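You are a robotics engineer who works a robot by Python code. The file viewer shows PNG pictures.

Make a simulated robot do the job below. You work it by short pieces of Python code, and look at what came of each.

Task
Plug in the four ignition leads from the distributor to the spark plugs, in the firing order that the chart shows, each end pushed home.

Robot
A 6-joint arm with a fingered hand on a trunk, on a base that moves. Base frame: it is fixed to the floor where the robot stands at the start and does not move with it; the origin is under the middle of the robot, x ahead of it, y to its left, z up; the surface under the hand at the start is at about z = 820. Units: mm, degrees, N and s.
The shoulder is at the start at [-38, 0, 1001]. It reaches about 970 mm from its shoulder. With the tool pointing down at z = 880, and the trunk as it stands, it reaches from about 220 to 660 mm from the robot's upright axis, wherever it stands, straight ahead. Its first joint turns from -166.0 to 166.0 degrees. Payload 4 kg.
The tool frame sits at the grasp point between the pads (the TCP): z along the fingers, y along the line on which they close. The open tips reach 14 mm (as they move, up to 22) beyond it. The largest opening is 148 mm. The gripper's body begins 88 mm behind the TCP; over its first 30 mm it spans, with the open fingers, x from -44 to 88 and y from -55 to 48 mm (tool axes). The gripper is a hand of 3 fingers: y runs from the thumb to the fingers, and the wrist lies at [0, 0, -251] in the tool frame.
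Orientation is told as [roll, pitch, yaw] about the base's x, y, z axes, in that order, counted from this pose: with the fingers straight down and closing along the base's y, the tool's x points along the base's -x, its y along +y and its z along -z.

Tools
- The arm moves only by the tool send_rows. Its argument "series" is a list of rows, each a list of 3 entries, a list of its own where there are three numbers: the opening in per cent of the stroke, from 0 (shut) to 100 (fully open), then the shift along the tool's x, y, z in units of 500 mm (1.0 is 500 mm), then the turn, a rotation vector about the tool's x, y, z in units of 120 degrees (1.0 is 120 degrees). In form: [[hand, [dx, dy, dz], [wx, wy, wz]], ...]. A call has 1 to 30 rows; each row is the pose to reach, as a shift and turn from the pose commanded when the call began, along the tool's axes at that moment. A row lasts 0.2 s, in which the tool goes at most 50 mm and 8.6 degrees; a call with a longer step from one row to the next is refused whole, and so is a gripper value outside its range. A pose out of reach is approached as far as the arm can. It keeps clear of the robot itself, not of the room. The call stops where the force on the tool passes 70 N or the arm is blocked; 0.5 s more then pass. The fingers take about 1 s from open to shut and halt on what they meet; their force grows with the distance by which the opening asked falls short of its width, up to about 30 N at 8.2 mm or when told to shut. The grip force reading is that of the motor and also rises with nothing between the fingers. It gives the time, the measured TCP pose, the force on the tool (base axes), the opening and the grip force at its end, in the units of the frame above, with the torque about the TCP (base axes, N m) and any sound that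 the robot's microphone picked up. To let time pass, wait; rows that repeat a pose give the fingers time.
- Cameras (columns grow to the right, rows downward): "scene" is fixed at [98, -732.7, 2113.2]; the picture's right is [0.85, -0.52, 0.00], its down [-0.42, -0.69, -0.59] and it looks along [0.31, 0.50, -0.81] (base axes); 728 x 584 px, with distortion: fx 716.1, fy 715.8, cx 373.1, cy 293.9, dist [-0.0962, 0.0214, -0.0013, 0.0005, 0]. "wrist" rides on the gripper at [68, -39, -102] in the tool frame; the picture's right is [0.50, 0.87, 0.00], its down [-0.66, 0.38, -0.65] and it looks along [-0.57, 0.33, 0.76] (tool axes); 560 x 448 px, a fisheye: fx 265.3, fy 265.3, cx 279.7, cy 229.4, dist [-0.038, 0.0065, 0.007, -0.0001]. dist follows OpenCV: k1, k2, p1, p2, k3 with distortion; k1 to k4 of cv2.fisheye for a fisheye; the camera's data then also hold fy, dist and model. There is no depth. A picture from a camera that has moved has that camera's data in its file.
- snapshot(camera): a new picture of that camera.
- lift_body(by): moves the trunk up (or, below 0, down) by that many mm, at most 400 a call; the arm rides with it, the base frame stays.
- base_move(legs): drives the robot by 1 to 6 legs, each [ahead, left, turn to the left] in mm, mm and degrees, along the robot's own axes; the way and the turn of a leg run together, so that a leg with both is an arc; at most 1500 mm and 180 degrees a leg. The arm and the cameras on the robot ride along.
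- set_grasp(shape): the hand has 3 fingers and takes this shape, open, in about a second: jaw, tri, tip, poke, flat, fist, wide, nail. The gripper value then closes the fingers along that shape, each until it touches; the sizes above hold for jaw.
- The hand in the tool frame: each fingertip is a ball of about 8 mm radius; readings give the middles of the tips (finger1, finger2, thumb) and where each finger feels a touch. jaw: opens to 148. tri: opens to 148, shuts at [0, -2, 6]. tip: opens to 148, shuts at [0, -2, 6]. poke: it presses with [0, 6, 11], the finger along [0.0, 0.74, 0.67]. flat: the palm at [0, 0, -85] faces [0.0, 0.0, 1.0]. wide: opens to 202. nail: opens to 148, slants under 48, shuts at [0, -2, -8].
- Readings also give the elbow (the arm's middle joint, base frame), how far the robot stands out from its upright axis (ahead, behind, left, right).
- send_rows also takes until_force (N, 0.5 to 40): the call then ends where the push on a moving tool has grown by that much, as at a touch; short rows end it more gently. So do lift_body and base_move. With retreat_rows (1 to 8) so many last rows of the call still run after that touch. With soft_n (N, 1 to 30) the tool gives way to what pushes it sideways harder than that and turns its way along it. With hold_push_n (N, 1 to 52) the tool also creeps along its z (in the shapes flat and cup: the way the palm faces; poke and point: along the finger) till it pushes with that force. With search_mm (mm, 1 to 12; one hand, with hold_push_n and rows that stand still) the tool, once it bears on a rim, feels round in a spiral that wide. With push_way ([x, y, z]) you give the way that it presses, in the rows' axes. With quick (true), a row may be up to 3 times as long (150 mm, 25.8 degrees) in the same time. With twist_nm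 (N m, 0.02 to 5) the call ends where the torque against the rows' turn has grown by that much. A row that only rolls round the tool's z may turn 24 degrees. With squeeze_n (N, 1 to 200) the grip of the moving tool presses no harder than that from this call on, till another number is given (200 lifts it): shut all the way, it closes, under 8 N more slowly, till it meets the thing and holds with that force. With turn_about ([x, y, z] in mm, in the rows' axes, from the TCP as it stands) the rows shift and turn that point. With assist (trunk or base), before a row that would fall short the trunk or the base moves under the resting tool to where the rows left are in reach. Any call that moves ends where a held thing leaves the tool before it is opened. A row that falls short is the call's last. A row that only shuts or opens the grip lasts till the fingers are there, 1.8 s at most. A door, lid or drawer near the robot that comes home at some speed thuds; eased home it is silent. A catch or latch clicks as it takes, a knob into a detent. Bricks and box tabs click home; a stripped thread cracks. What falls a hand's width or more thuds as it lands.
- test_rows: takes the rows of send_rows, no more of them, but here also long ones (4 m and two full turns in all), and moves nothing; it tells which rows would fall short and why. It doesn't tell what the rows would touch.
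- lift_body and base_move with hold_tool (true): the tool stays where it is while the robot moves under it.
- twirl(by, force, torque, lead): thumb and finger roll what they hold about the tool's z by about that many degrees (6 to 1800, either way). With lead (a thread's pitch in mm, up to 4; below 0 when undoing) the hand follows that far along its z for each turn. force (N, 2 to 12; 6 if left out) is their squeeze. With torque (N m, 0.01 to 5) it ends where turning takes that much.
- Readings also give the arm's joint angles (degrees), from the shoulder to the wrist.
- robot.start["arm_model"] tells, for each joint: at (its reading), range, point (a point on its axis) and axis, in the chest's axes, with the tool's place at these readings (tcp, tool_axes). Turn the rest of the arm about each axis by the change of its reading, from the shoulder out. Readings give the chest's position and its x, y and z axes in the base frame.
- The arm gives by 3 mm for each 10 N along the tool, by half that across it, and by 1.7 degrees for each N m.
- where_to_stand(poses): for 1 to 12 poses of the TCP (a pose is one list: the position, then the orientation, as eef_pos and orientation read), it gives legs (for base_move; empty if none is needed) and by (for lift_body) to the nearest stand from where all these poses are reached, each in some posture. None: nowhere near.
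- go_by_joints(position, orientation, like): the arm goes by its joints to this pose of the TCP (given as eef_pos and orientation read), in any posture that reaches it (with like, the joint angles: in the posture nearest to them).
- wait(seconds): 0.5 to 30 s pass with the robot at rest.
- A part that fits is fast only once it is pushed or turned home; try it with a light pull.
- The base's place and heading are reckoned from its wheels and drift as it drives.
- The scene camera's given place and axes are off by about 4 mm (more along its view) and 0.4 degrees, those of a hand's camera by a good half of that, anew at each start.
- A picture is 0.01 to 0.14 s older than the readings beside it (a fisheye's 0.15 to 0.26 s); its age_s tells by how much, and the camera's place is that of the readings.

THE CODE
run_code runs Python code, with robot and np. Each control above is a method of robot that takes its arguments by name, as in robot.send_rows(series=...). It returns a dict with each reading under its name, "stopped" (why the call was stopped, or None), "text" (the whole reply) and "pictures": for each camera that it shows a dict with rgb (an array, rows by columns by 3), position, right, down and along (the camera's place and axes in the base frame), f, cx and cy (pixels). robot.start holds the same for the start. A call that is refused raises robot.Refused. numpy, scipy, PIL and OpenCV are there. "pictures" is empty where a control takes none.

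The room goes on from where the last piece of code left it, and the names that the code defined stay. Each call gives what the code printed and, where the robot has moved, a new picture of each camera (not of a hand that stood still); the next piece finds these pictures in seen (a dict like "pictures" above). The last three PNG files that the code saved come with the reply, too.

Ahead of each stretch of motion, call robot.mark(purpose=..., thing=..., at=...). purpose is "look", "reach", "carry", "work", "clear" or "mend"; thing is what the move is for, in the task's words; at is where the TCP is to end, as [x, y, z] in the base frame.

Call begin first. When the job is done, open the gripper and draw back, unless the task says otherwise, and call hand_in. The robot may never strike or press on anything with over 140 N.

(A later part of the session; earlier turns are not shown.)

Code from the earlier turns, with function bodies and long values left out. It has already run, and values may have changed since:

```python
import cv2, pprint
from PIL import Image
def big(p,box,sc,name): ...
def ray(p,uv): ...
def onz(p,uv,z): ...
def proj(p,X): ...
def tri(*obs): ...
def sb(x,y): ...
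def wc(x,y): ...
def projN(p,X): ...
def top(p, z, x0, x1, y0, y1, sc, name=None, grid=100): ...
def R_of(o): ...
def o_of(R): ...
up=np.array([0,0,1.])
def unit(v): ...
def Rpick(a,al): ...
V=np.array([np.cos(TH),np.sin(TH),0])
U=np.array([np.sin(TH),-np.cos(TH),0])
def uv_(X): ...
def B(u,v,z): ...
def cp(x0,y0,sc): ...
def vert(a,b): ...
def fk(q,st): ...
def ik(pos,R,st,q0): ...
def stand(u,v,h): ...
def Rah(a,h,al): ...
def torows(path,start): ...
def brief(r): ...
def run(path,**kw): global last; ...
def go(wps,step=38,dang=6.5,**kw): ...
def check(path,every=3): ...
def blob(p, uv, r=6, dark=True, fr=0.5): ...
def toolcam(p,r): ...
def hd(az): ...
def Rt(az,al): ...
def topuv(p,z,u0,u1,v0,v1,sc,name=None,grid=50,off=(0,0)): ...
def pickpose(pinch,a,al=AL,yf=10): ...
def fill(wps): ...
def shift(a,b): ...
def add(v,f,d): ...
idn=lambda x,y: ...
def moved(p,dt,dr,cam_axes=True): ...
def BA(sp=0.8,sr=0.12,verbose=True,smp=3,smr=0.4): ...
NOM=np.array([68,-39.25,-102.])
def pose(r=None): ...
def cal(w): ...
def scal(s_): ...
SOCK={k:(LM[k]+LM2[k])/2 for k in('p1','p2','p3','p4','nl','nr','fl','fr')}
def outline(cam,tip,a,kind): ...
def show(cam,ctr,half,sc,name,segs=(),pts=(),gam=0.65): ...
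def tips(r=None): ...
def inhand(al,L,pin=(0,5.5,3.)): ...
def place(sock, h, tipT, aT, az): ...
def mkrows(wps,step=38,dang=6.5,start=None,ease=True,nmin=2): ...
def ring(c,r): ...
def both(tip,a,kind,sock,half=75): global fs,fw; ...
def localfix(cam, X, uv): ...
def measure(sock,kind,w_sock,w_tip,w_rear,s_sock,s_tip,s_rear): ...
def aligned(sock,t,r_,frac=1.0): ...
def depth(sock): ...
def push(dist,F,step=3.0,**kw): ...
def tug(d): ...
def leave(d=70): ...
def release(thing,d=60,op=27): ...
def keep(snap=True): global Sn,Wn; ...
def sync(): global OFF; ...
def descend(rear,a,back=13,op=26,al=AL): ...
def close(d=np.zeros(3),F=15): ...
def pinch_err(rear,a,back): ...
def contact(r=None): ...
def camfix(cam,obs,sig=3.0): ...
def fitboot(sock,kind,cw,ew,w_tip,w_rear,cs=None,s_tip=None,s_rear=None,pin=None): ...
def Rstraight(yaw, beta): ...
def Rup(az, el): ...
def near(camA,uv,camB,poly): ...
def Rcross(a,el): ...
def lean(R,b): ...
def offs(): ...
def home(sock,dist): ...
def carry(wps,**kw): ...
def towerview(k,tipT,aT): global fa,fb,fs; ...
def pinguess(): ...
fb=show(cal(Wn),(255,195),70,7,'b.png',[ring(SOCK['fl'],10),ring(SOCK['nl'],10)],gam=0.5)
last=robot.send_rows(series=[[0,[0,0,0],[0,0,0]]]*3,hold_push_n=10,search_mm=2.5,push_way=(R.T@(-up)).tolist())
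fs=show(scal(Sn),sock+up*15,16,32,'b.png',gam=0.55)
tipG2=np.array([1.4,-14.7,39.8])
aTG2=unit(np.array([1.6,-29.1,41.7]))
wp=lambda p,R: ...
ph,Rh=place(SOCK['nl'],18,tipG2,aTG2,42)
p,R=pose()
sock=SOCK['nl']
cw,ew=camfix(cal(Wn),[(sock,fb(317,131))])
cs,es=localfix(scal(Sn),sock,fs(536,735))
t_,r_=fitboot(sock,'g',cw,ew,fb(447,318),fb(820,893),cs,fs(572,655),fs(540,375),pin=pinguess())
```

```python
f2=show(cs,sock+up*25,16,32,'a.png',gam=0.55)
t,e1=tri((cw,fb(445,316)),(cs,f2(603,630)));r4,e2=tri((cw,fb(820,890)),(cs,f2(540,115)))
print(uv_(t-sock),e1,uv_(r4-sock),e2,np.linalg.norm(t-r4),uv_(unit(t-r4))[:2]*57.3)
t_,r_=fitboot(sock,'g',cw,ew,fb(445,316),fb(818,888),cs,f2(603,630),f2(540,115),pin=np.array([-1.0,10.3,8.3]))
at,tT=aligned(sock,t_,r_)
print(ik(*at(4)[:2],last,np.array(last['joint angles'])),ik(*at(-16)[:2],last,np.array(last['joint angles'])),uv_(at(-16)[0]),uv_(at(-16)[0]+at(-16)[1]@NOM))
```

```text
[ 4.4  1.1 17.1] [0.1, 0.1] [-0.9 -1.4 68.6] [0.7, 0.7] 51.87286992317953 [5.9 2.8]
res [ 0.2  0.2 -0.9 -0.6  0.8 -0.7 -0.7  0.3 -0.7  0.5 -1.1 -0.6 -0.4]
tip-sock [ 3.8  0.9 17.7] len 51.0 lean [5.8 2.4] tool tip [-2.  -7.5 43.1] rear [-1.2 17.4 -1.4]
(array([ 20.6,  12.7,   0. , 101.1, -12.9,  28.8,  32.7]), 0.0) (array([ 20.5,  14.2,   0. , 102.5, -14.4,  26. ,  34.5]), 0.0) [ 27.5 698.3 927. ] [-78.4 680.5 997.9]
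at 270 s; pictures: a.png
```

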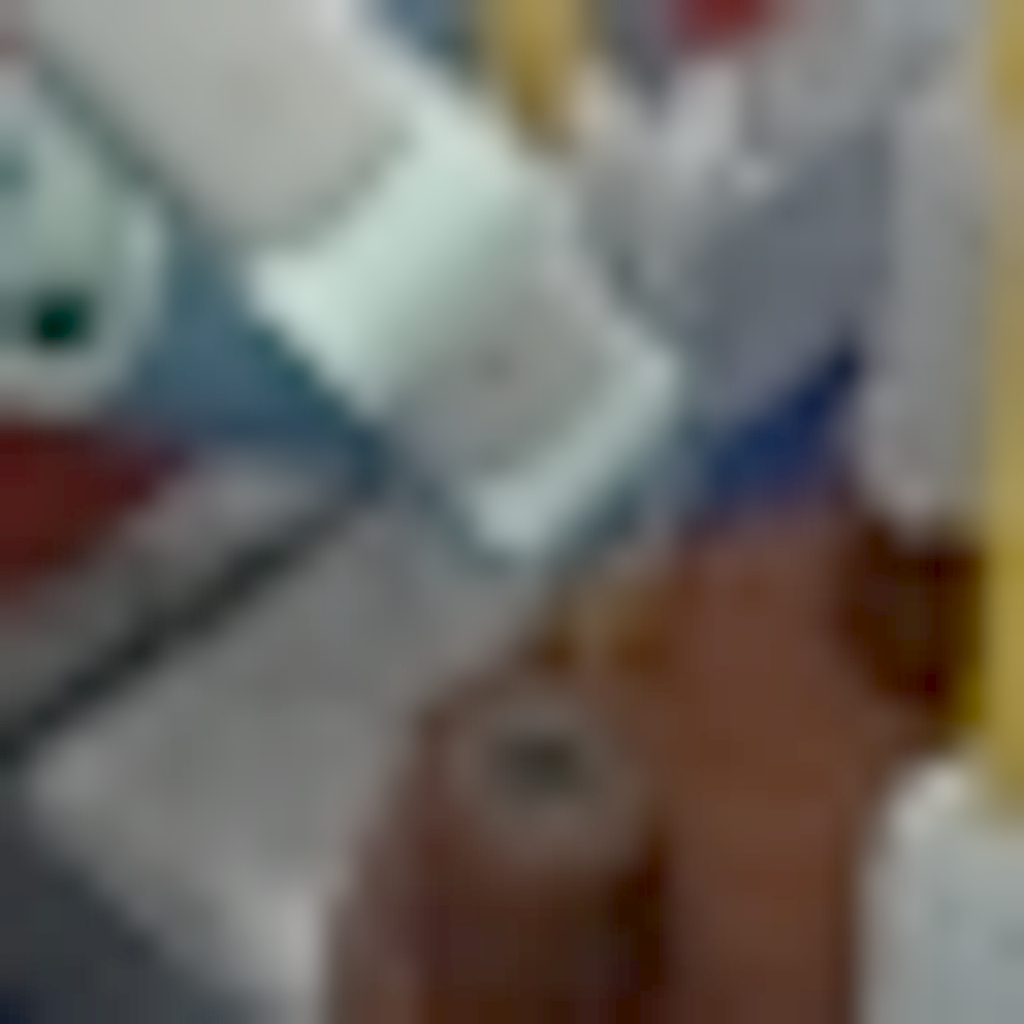

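```python
robot.mark(purpose="work",thing="grey end into tower 1",at=at(-15)[0].tolist())
run([at(h) for h in (12,7,4.5)],until_force=3);depth(sock);offs()
keep();sync();depth(sock);p,R=pose()
fb=show(cal(Wn),(275,195),52,10,'b.png',gam=0.55)
f2=show(scal(Sn),sock+up*25,16,32,'a.png',gam=0.55)
```

```text
t 271.1 stop: None | uvz [ 28.6 700.3 947.9] ori [29.3, 1.0, -121.0] F [-0.6, 0.4, 0.5] T [-0.01, -0.03, 0.0] w 7.4 gf 12.8 
  tips [[12.5, 6.2, 6.0], [-14.2, 6.8, 6.3], [0.2, -4.6, 4.6]] q [20.9, 12.6, 0.0, 101.2, -12.5, 28.7, 32.2]
   touch: [[6.8, 6.8, 5.7], [-8.6, 7.0, 7.0], [-0.3, 0.1, 6.8]]
   joints allow a turn about the tool's z of: [140.0, -200.0]
   tip rel socket [1.  2.1 4.9]
pad offsets [[-5.7, 0.6, -0.3], [5.6, 0.2, 0.7], [-0.5, 4.7, 2.2]]
cam in tool [  66.6  -41.2 -103.1] # 57
   tip rel socket [ 0.5 -0.5  4.8]
at 271 s; pictures: scene, wrist, b.png, a.png
```

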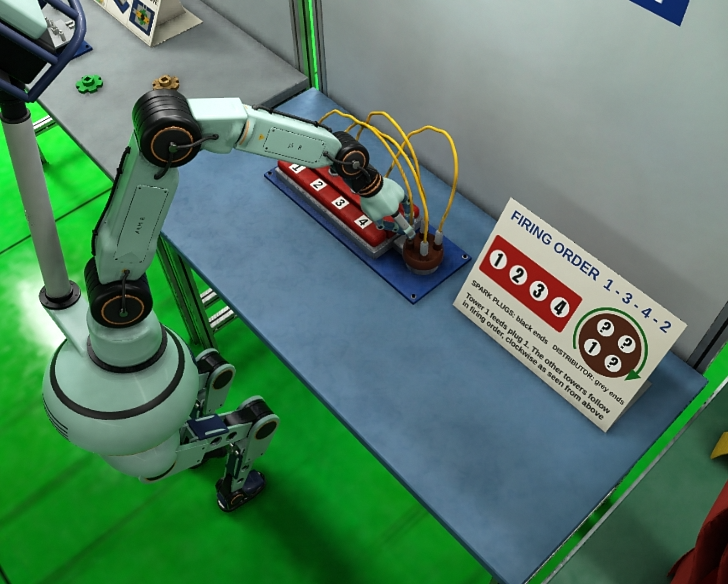

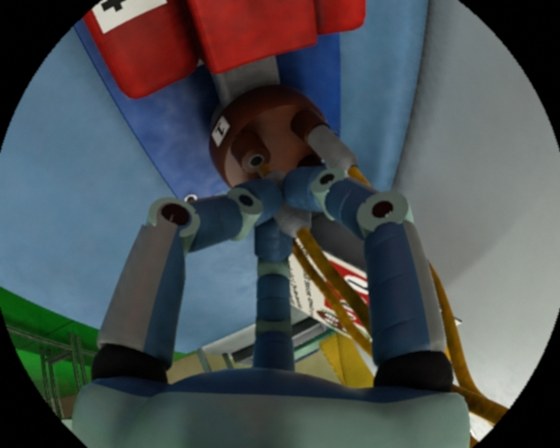

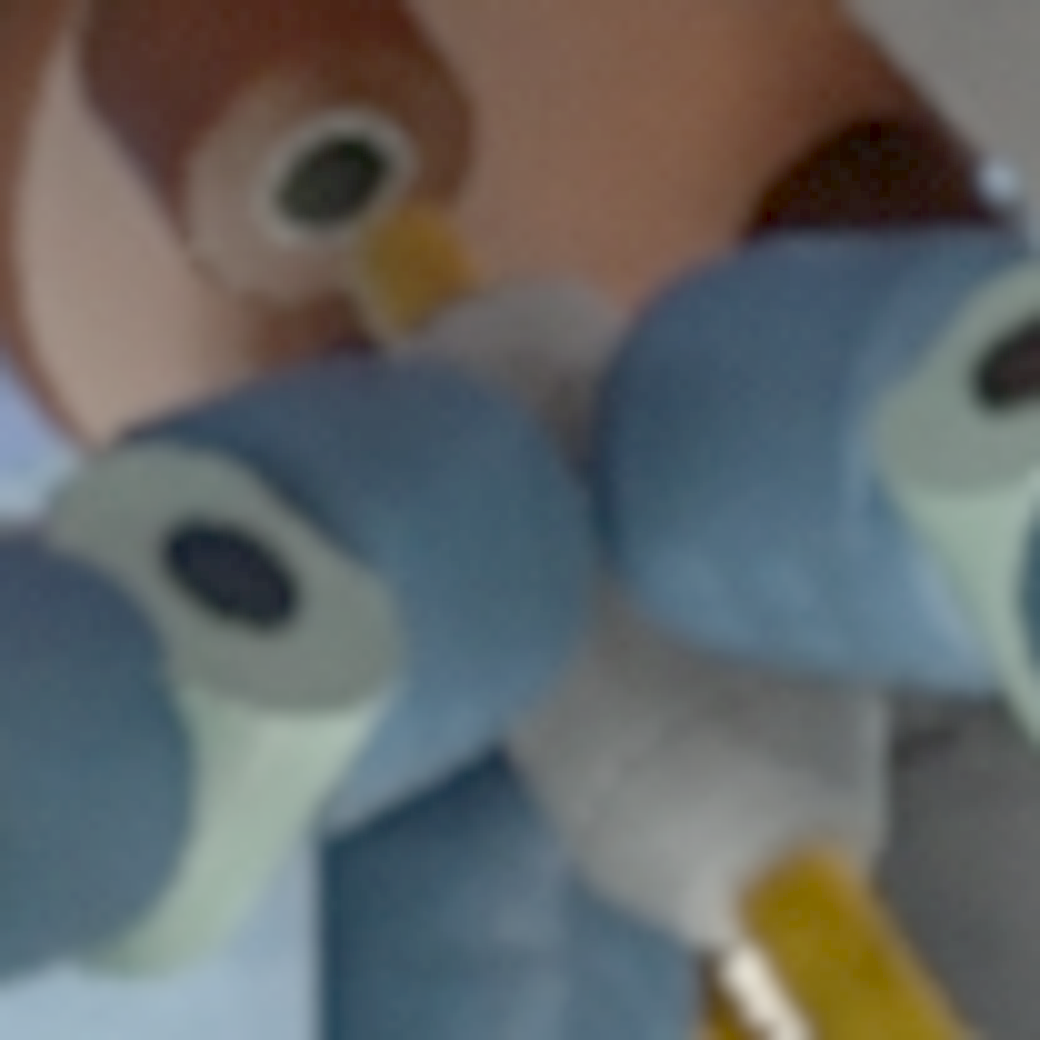

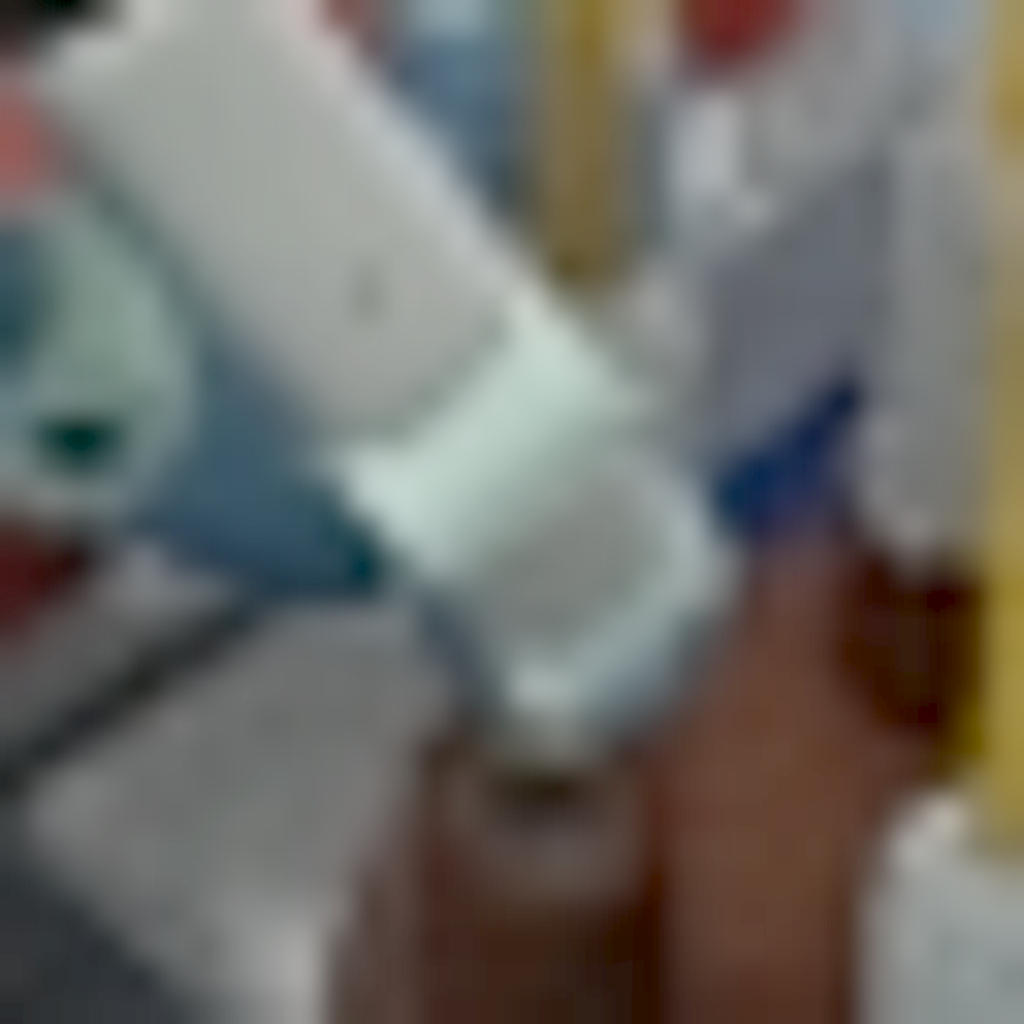

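```python
cw,ew=camfix(cal(Wn),[(sock,fb(336,181))]);cs,es=localfix(scal(Sn),sock,f2(540,790))
t2,r2=fitboot(sock,'g',cw,ew,fb(398,240),fb(800,885),cs,None,f2(578,290),pin=np.array([-1.0,10.3,8.3]))
t_,r_=fitboot(sock,'g',cw,ew,fb(398,240),fb(800,885),cs,f2(565,745),f2(578,290),pin=np.array([-1.0,10.3,8.3]))
```

```text
cam shift [ 0.1 -0.5 -0. ] res px [-0.  0.]
res [-0.1 -0.1 -1.1 -0.3 -0.1  0.6 -2.3  0.7 -0.9 -0.5  0.4]
tip-sock [0.3 1.3 6.7] len 50.4 lean [-1.4  1. ] tool tip [-1.  -7.4 42.1] rear [-1.6 17.4 -1.8]
res [-0.2  0.1 -1.2 -0.7  0.4  0.2 -0.9  0.7 -2.   0.9 -1.1 -0.6  0.1]
tip-sock [1.1 1.4 6. ] len 50.8 lean [-0.6  1.1] tool tip [-1.5 -7.2 43. ] rear [-1.7 17.4 -1.4]
at 271 s; pictures: none, as the robot has not moved
```

```python
at,tT=aligned(sock,t_,r_,frac=0)
run([at(h) for h in (4,2,-1,-4,-7,-10,-14)],until_force=5);depth(sock);offs()
```

```text
t 273.0 stop: stopped in row 7: the force on the tool changed by as much as was asked; the commanded pose now lies on the row's line, as far along as the tool got | uvz [ 27.5 695.2 935. ] ori [29.5, 1.0, -120.9] F [0.5, -0.1, -2.2] T [-0.02, -0.01, -0.01] w 7.9 gf 13.3 
  tips [[11.9, 6.2, 5.2], [-13.8, 7.5, 4.3], [0.2, -4.6, 4.6]] q [20.7, 13.2, 0.0, 102.6, -13.8, 26.6, 33.7]
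   touch: [[7.2, 6.3, 4.8], [-8.6, 7.7, 4.5], [-0.4, 0.1, 6.8]]
   joints allow a turn about the tool's z of: [140.0, -200.0]
   stopped in row 7: the force on the tool changed by as much as was asked; the commanded pose now lies on the row's line, as far along as the tool got
   tip rel socket [ 0.6 -1.1 -6.9]
pad offsets [[-4.7, 0.1, -0.4], [5.2, 0.2, 0.2], [-0.6, 4.7, 2.2]]
at 273 s; pictures: scene, wrist
```

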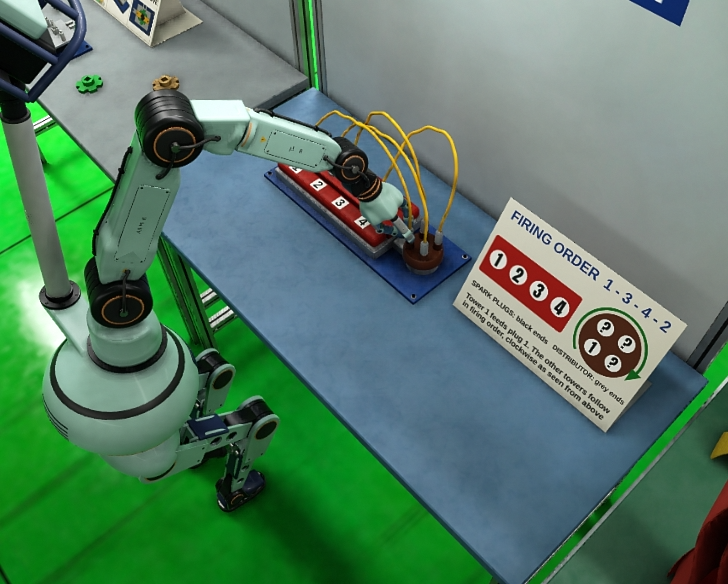

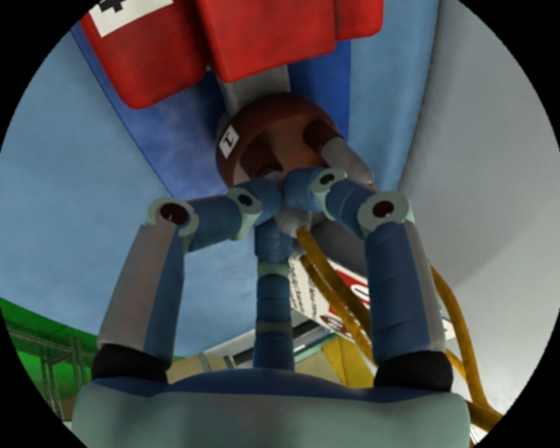

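```python
r=push(17.5,22,squeeze_n=15);depth(sock);offs()
if 'snap' in r['text']:
    tug(min((r['ft_force'][2]+5.0)/1.5,15));depth(sock);offs()
```

```text
t 274.5 stop: None | uvz [ 26.1 693.9 925.6] ori [30.0, 1.1, -120.9] F [-0.9, 2.6, 13.9] T [-0.05, -0.1, 0.01] w 7.3 gf 15.0 
  tips [[12.0, 6.8, 5.0], [-12.8, 8.1, 4.6], [0.3, -3.4, 4.0]] q [20.7, 13.8, 0.0, 103.6, -15.1, 24.5, 35.1]
   touch: [[7.2, 7.3, 4.4], [-8.7, 8.3, 4.8], [0.2, 2.3, 6.4]]
   joints allow a turn about the tool's z of: [140.0, -200.0]
   heard: snap
   tip rel socket [ -0.7  -2.  -16.2]
pad offsets [[-4.8, 0.5, -0.6], [4.1, 0.2, 0.2], [-0.1, 5.7, 2.4]]
t 275.7 stop: None | uvz [ 27.2 695.8 928.6] ori [29.0, 1.0, -120.9] F [0.5, 1.0, -7.7] T [0.07, 0.05, 0.04] w 7.6 gf 15.0 
  tips [[11.8, 5.8, 5.6], [-13.4, 6.8, 5.0], [0.4, -5.1, 4.6]] q [20.9, 13.9, 0.0, 102.5, -13.4, 26.2, 33.3]
   touch: [[6.8, 5.9, 6.3], [-8.4, 5.7, 4.6], [-0.1, -0.3, 7.3]]
   joints allow a turn about the tool's z of: [140.0, -200.0]
   tip rel socket [  0.   -0.7 -13.4]
pad offsets [[-5.0, 0.1, 0.7], [5.0, -1.1, -0.4], [-0.5, 4.8, 2.7]]
at 276 s; pictures: scene, wrist
```

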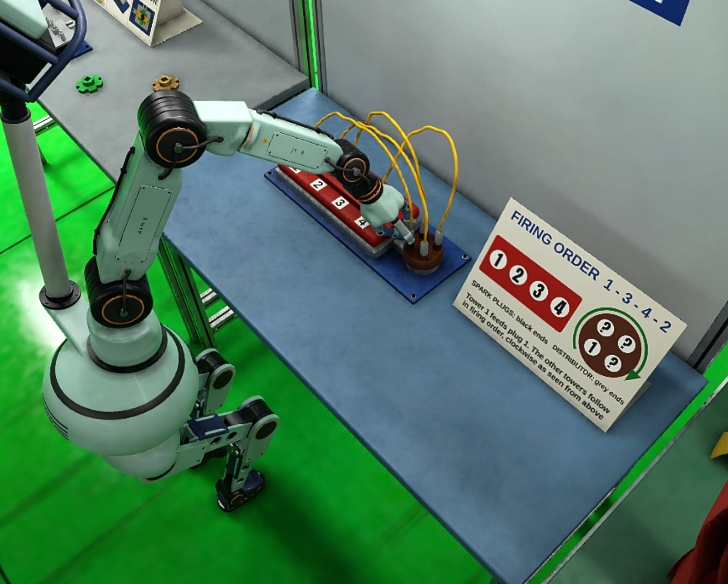

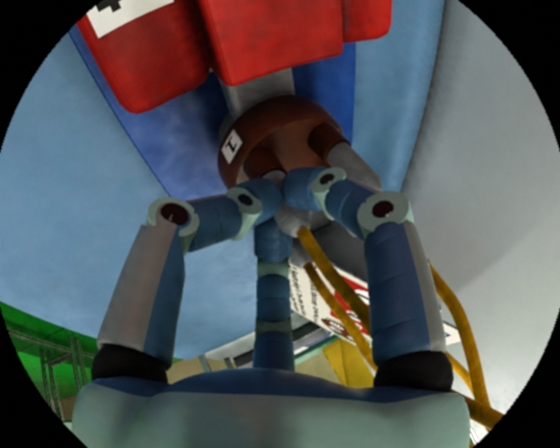

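```python
p,R=pose();z=R[:,2];op=22
end=B(-10,500,1040)
robot.mark(purpose="clear",thing="grey end in tower 1",at=end.tolist())
e1=p+up*10-z*55
first=[(p,R,op-6),(p+up*2-z*2,R,op-2),(p+up*6-z*12,R,op),(p+up*9-z*33,R,op),(e1,R,op)]
rest=[(e1+up*15-V*28-U*4,R,op+2),(e1+up*28-V*65-U*7,R,35),(e1+up*38-V*105-U*9,R,55),(e1+up*45-V*140-U*10,R,75),(end+V*8,R,90),(end,R,100)]
path=first+rest
print([uv_(x[0]).tolist() for x in path]);check(path,2)
run(path);keep()
big(Sn,(270,85,490,305),4.7,'b.png')
big(Sn,(390,205,460,285),12,'a.png')
big(Sn,(295,125,405,225),9,'c.png')
```

```text
[[27.24316880869477, 695.8225853962847, 928.5810539722714], [26.61834818178952, 695.080498715899, 932.3300269689148], [23.4942450472632, 691.3700653139698, 945.0748919521317], [16.93362846475792, 683.5781551699188, 966.4391084168869], [10.060601568800028, 675.4152016856749, 986.677811379964], [6.060601568800035, 647.4152016856748, 1001.677811379964], [3.0606015688000223, 610.4152016856748, 1014.677811379964], [1.0606015688000403, 570.4152016856749, 1024.6778113799642], [0.06060156880003445, 535.4152016856748, 1031.6778113799642], [-10.000000000000002, 508.0, 1040.0], [-10.000000000000005, 500.0, 1040.0]]
0 [ 27.2 695.8 928.6] [ 20.8  13.6   0.  103.  -13.4  26.1  33.4] 0.0 wrist [ -51.2  602.7 1148.1]
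2 [ 23.5 691.4 945.1] [ 20.7  11.6   0.  103.  -12.7  28.1  32.6] 0.0 wrist [ -54.9  598.2 1164.6]
4 [ 10.1 675.4 986.7] [ 20.1   6.    0.  103.7 -11.6  32.9  31.6] 0.0 wrist [ -68.4  582.3 1206.2]
6 [   3.1  610.4 1014.7] [ 22.9  -4.5   0.  113.   -8.2  33.6  26.4] 0.0 wrist [ -75.4  517.3 1234.2]
8 [   0.1  535.4 1031.7] [ 28.5 -15.5   0.  122.9  -1.9  34.4  16.7] 0.0 wrist [ -78.4  442.3 1251.2]
10 [ -10.  500. 1040.] [ 30.6 -21.5   0.  127.2   0.3  36.   13.3] 0.0 wrist [ -88.4  406.9 1259.5]
t 279.8 stop: None | uvz [  -9.9  499.1 1041.2] ori [29.3, 1.0, -120.9] F [0.4, 0.9, 0.4] T [0.0, -0.02, -0.02] w 135.9 gf 0.0 
  tips [[70.2, 41.3, 6.0], [-70.3, 39.7, 5.2], [0.4, -79.6, 6.0]] q [30.9, -21.4, 0.0, 126.9, 0.7, 35.9, 12.7]
   joints allow a turn about the tool's z of: [160.0, -180.0]
cam in tool [  68.2  -37.  -102.9] # 58
at 280 s; pictures: scene, wrist, b.png, a.png, c.png
```

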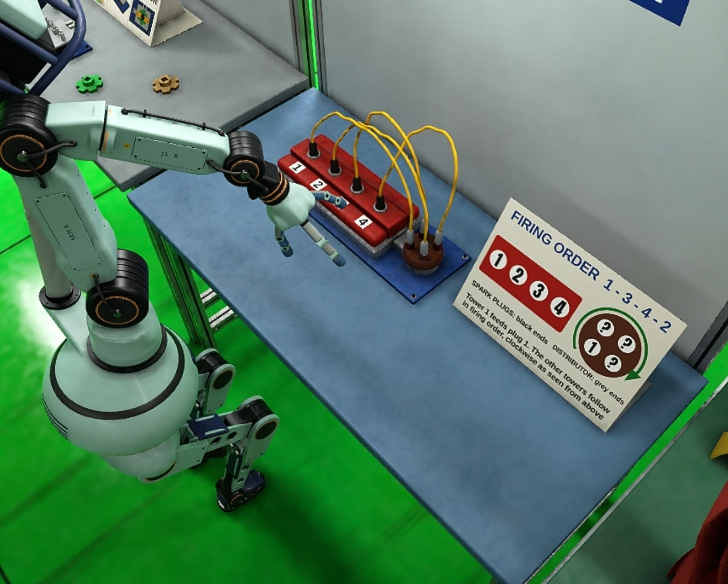

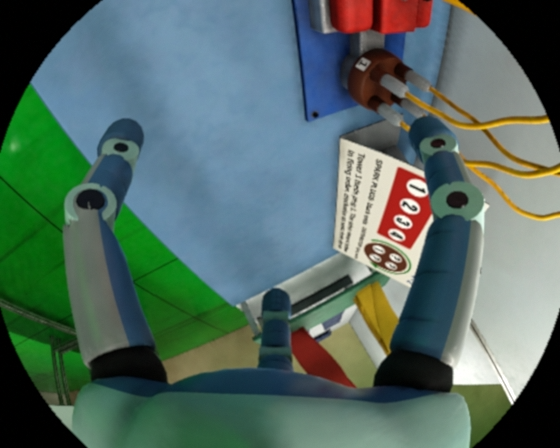

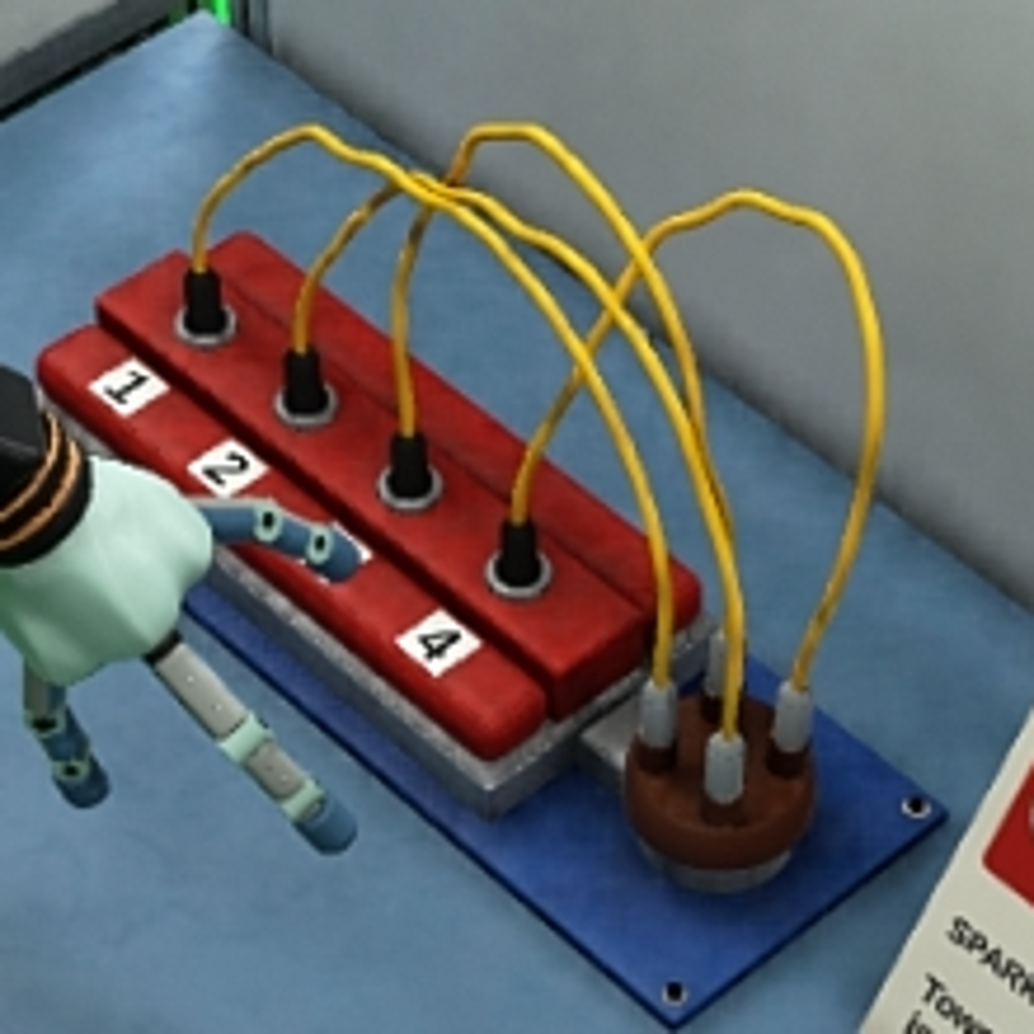

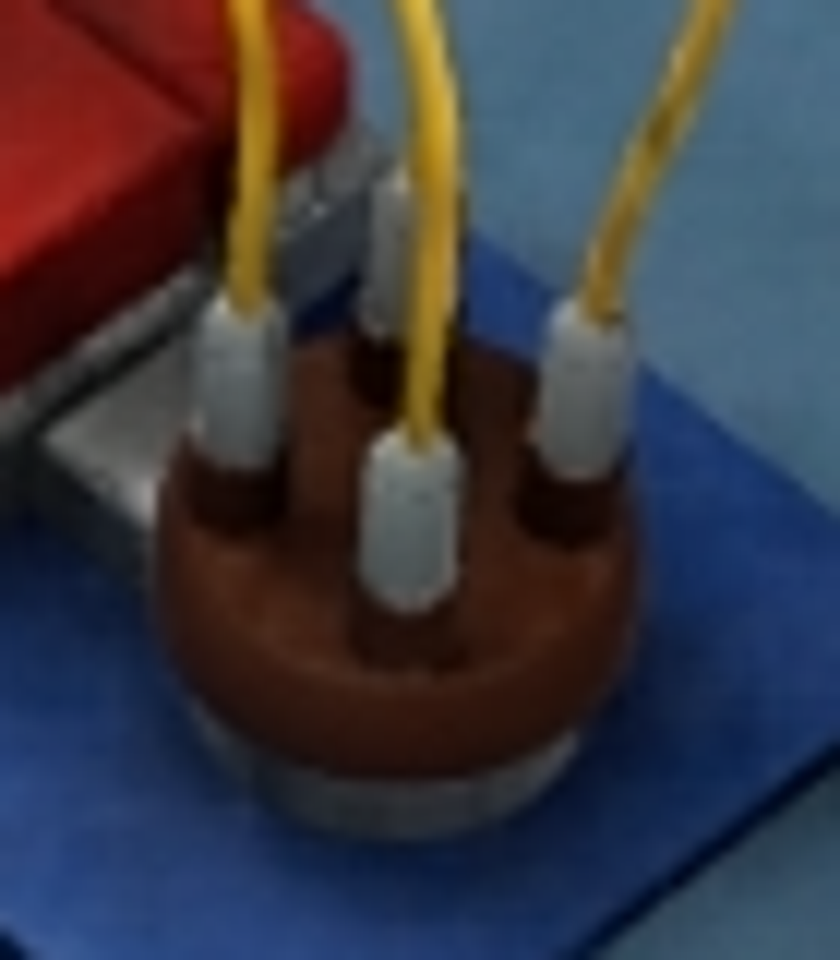

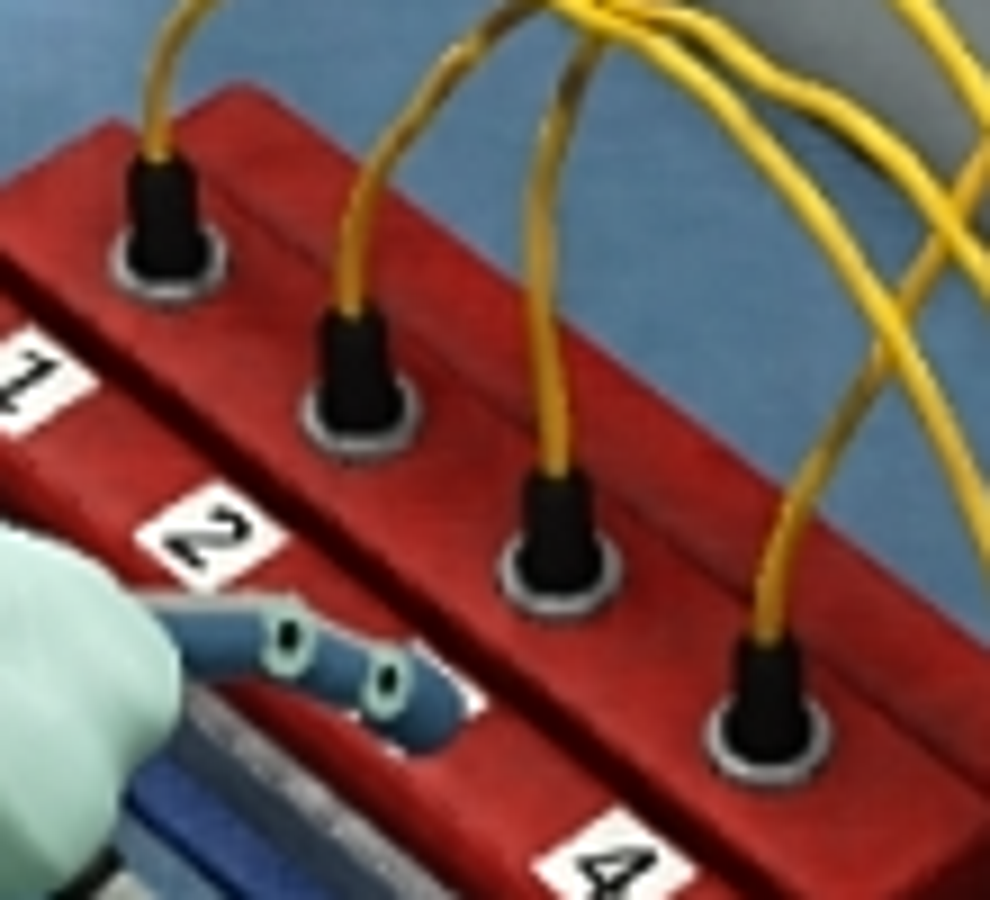

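```python
src=np.float32([[511,198],[686,323],[606,431],[453,305]]);dst=np.float32([[0,0],[1000,0],[1000,620],[0,620]])
Image.fromarray(cv2.warpPerspective(np.ascontiguousarray(Sn['rgb']),cv2.getPerspectiveTransform(src,dst),(1000,620),flags=cv2.INTER_CUBIC)).save('a.png')
S0=robot.start['pictures']['scene']['rgb']
Image.fromarray(np.hstack([S0,Sn['rgb']])).save('b.png')
```

```text
at 280 s; pictures: a.png, b.png
```

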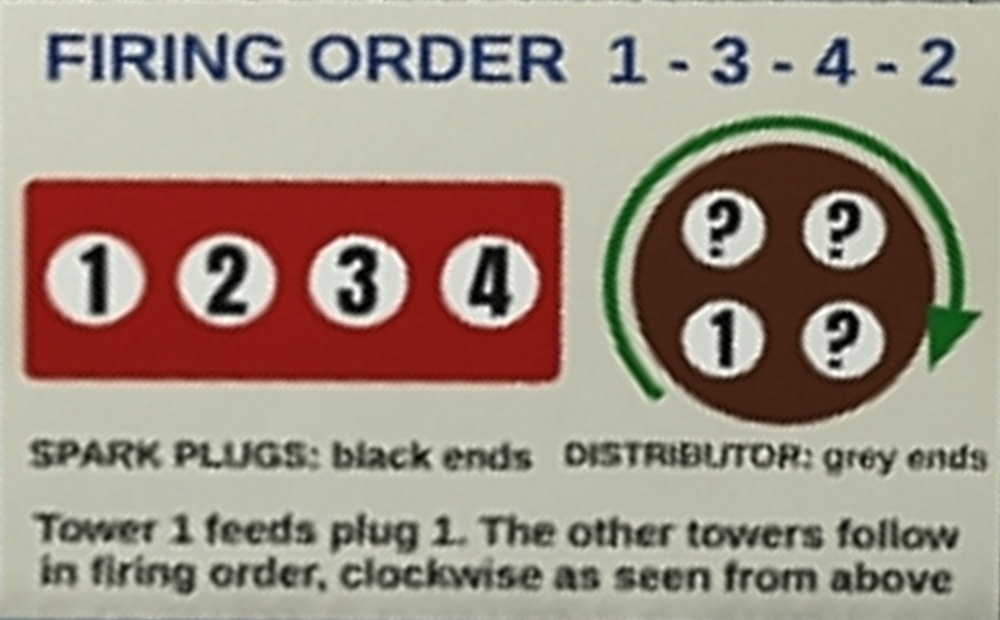

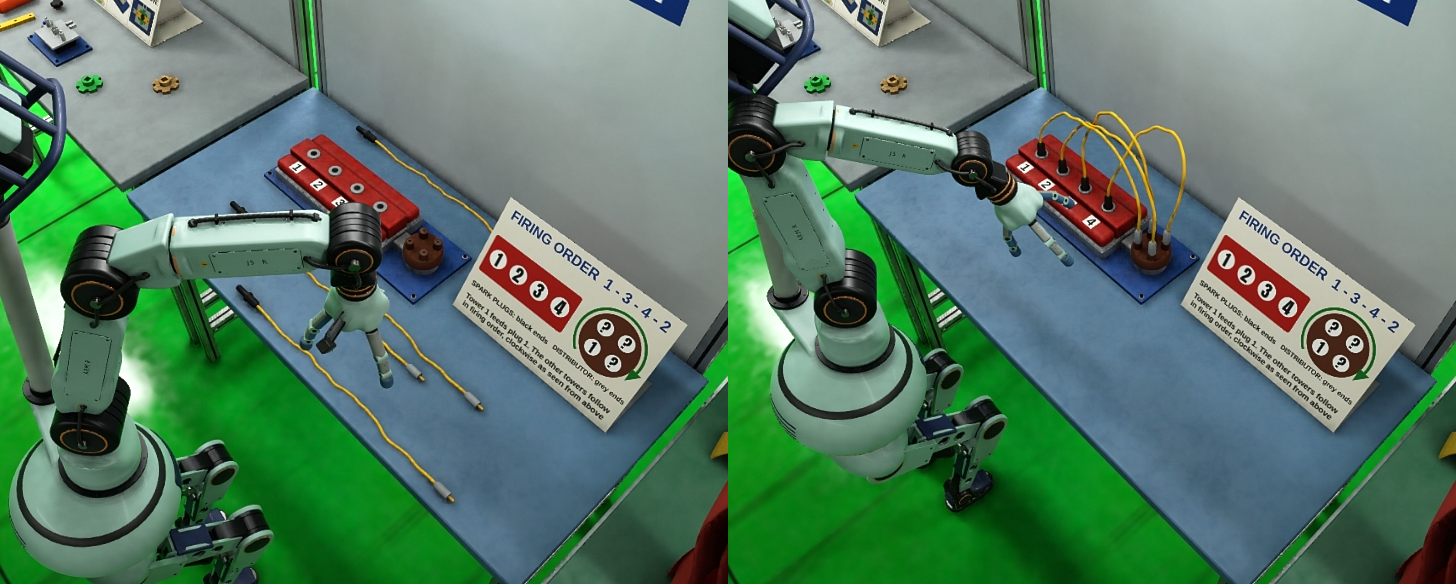

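Request:
hand_in()

```text
Handed in.
```

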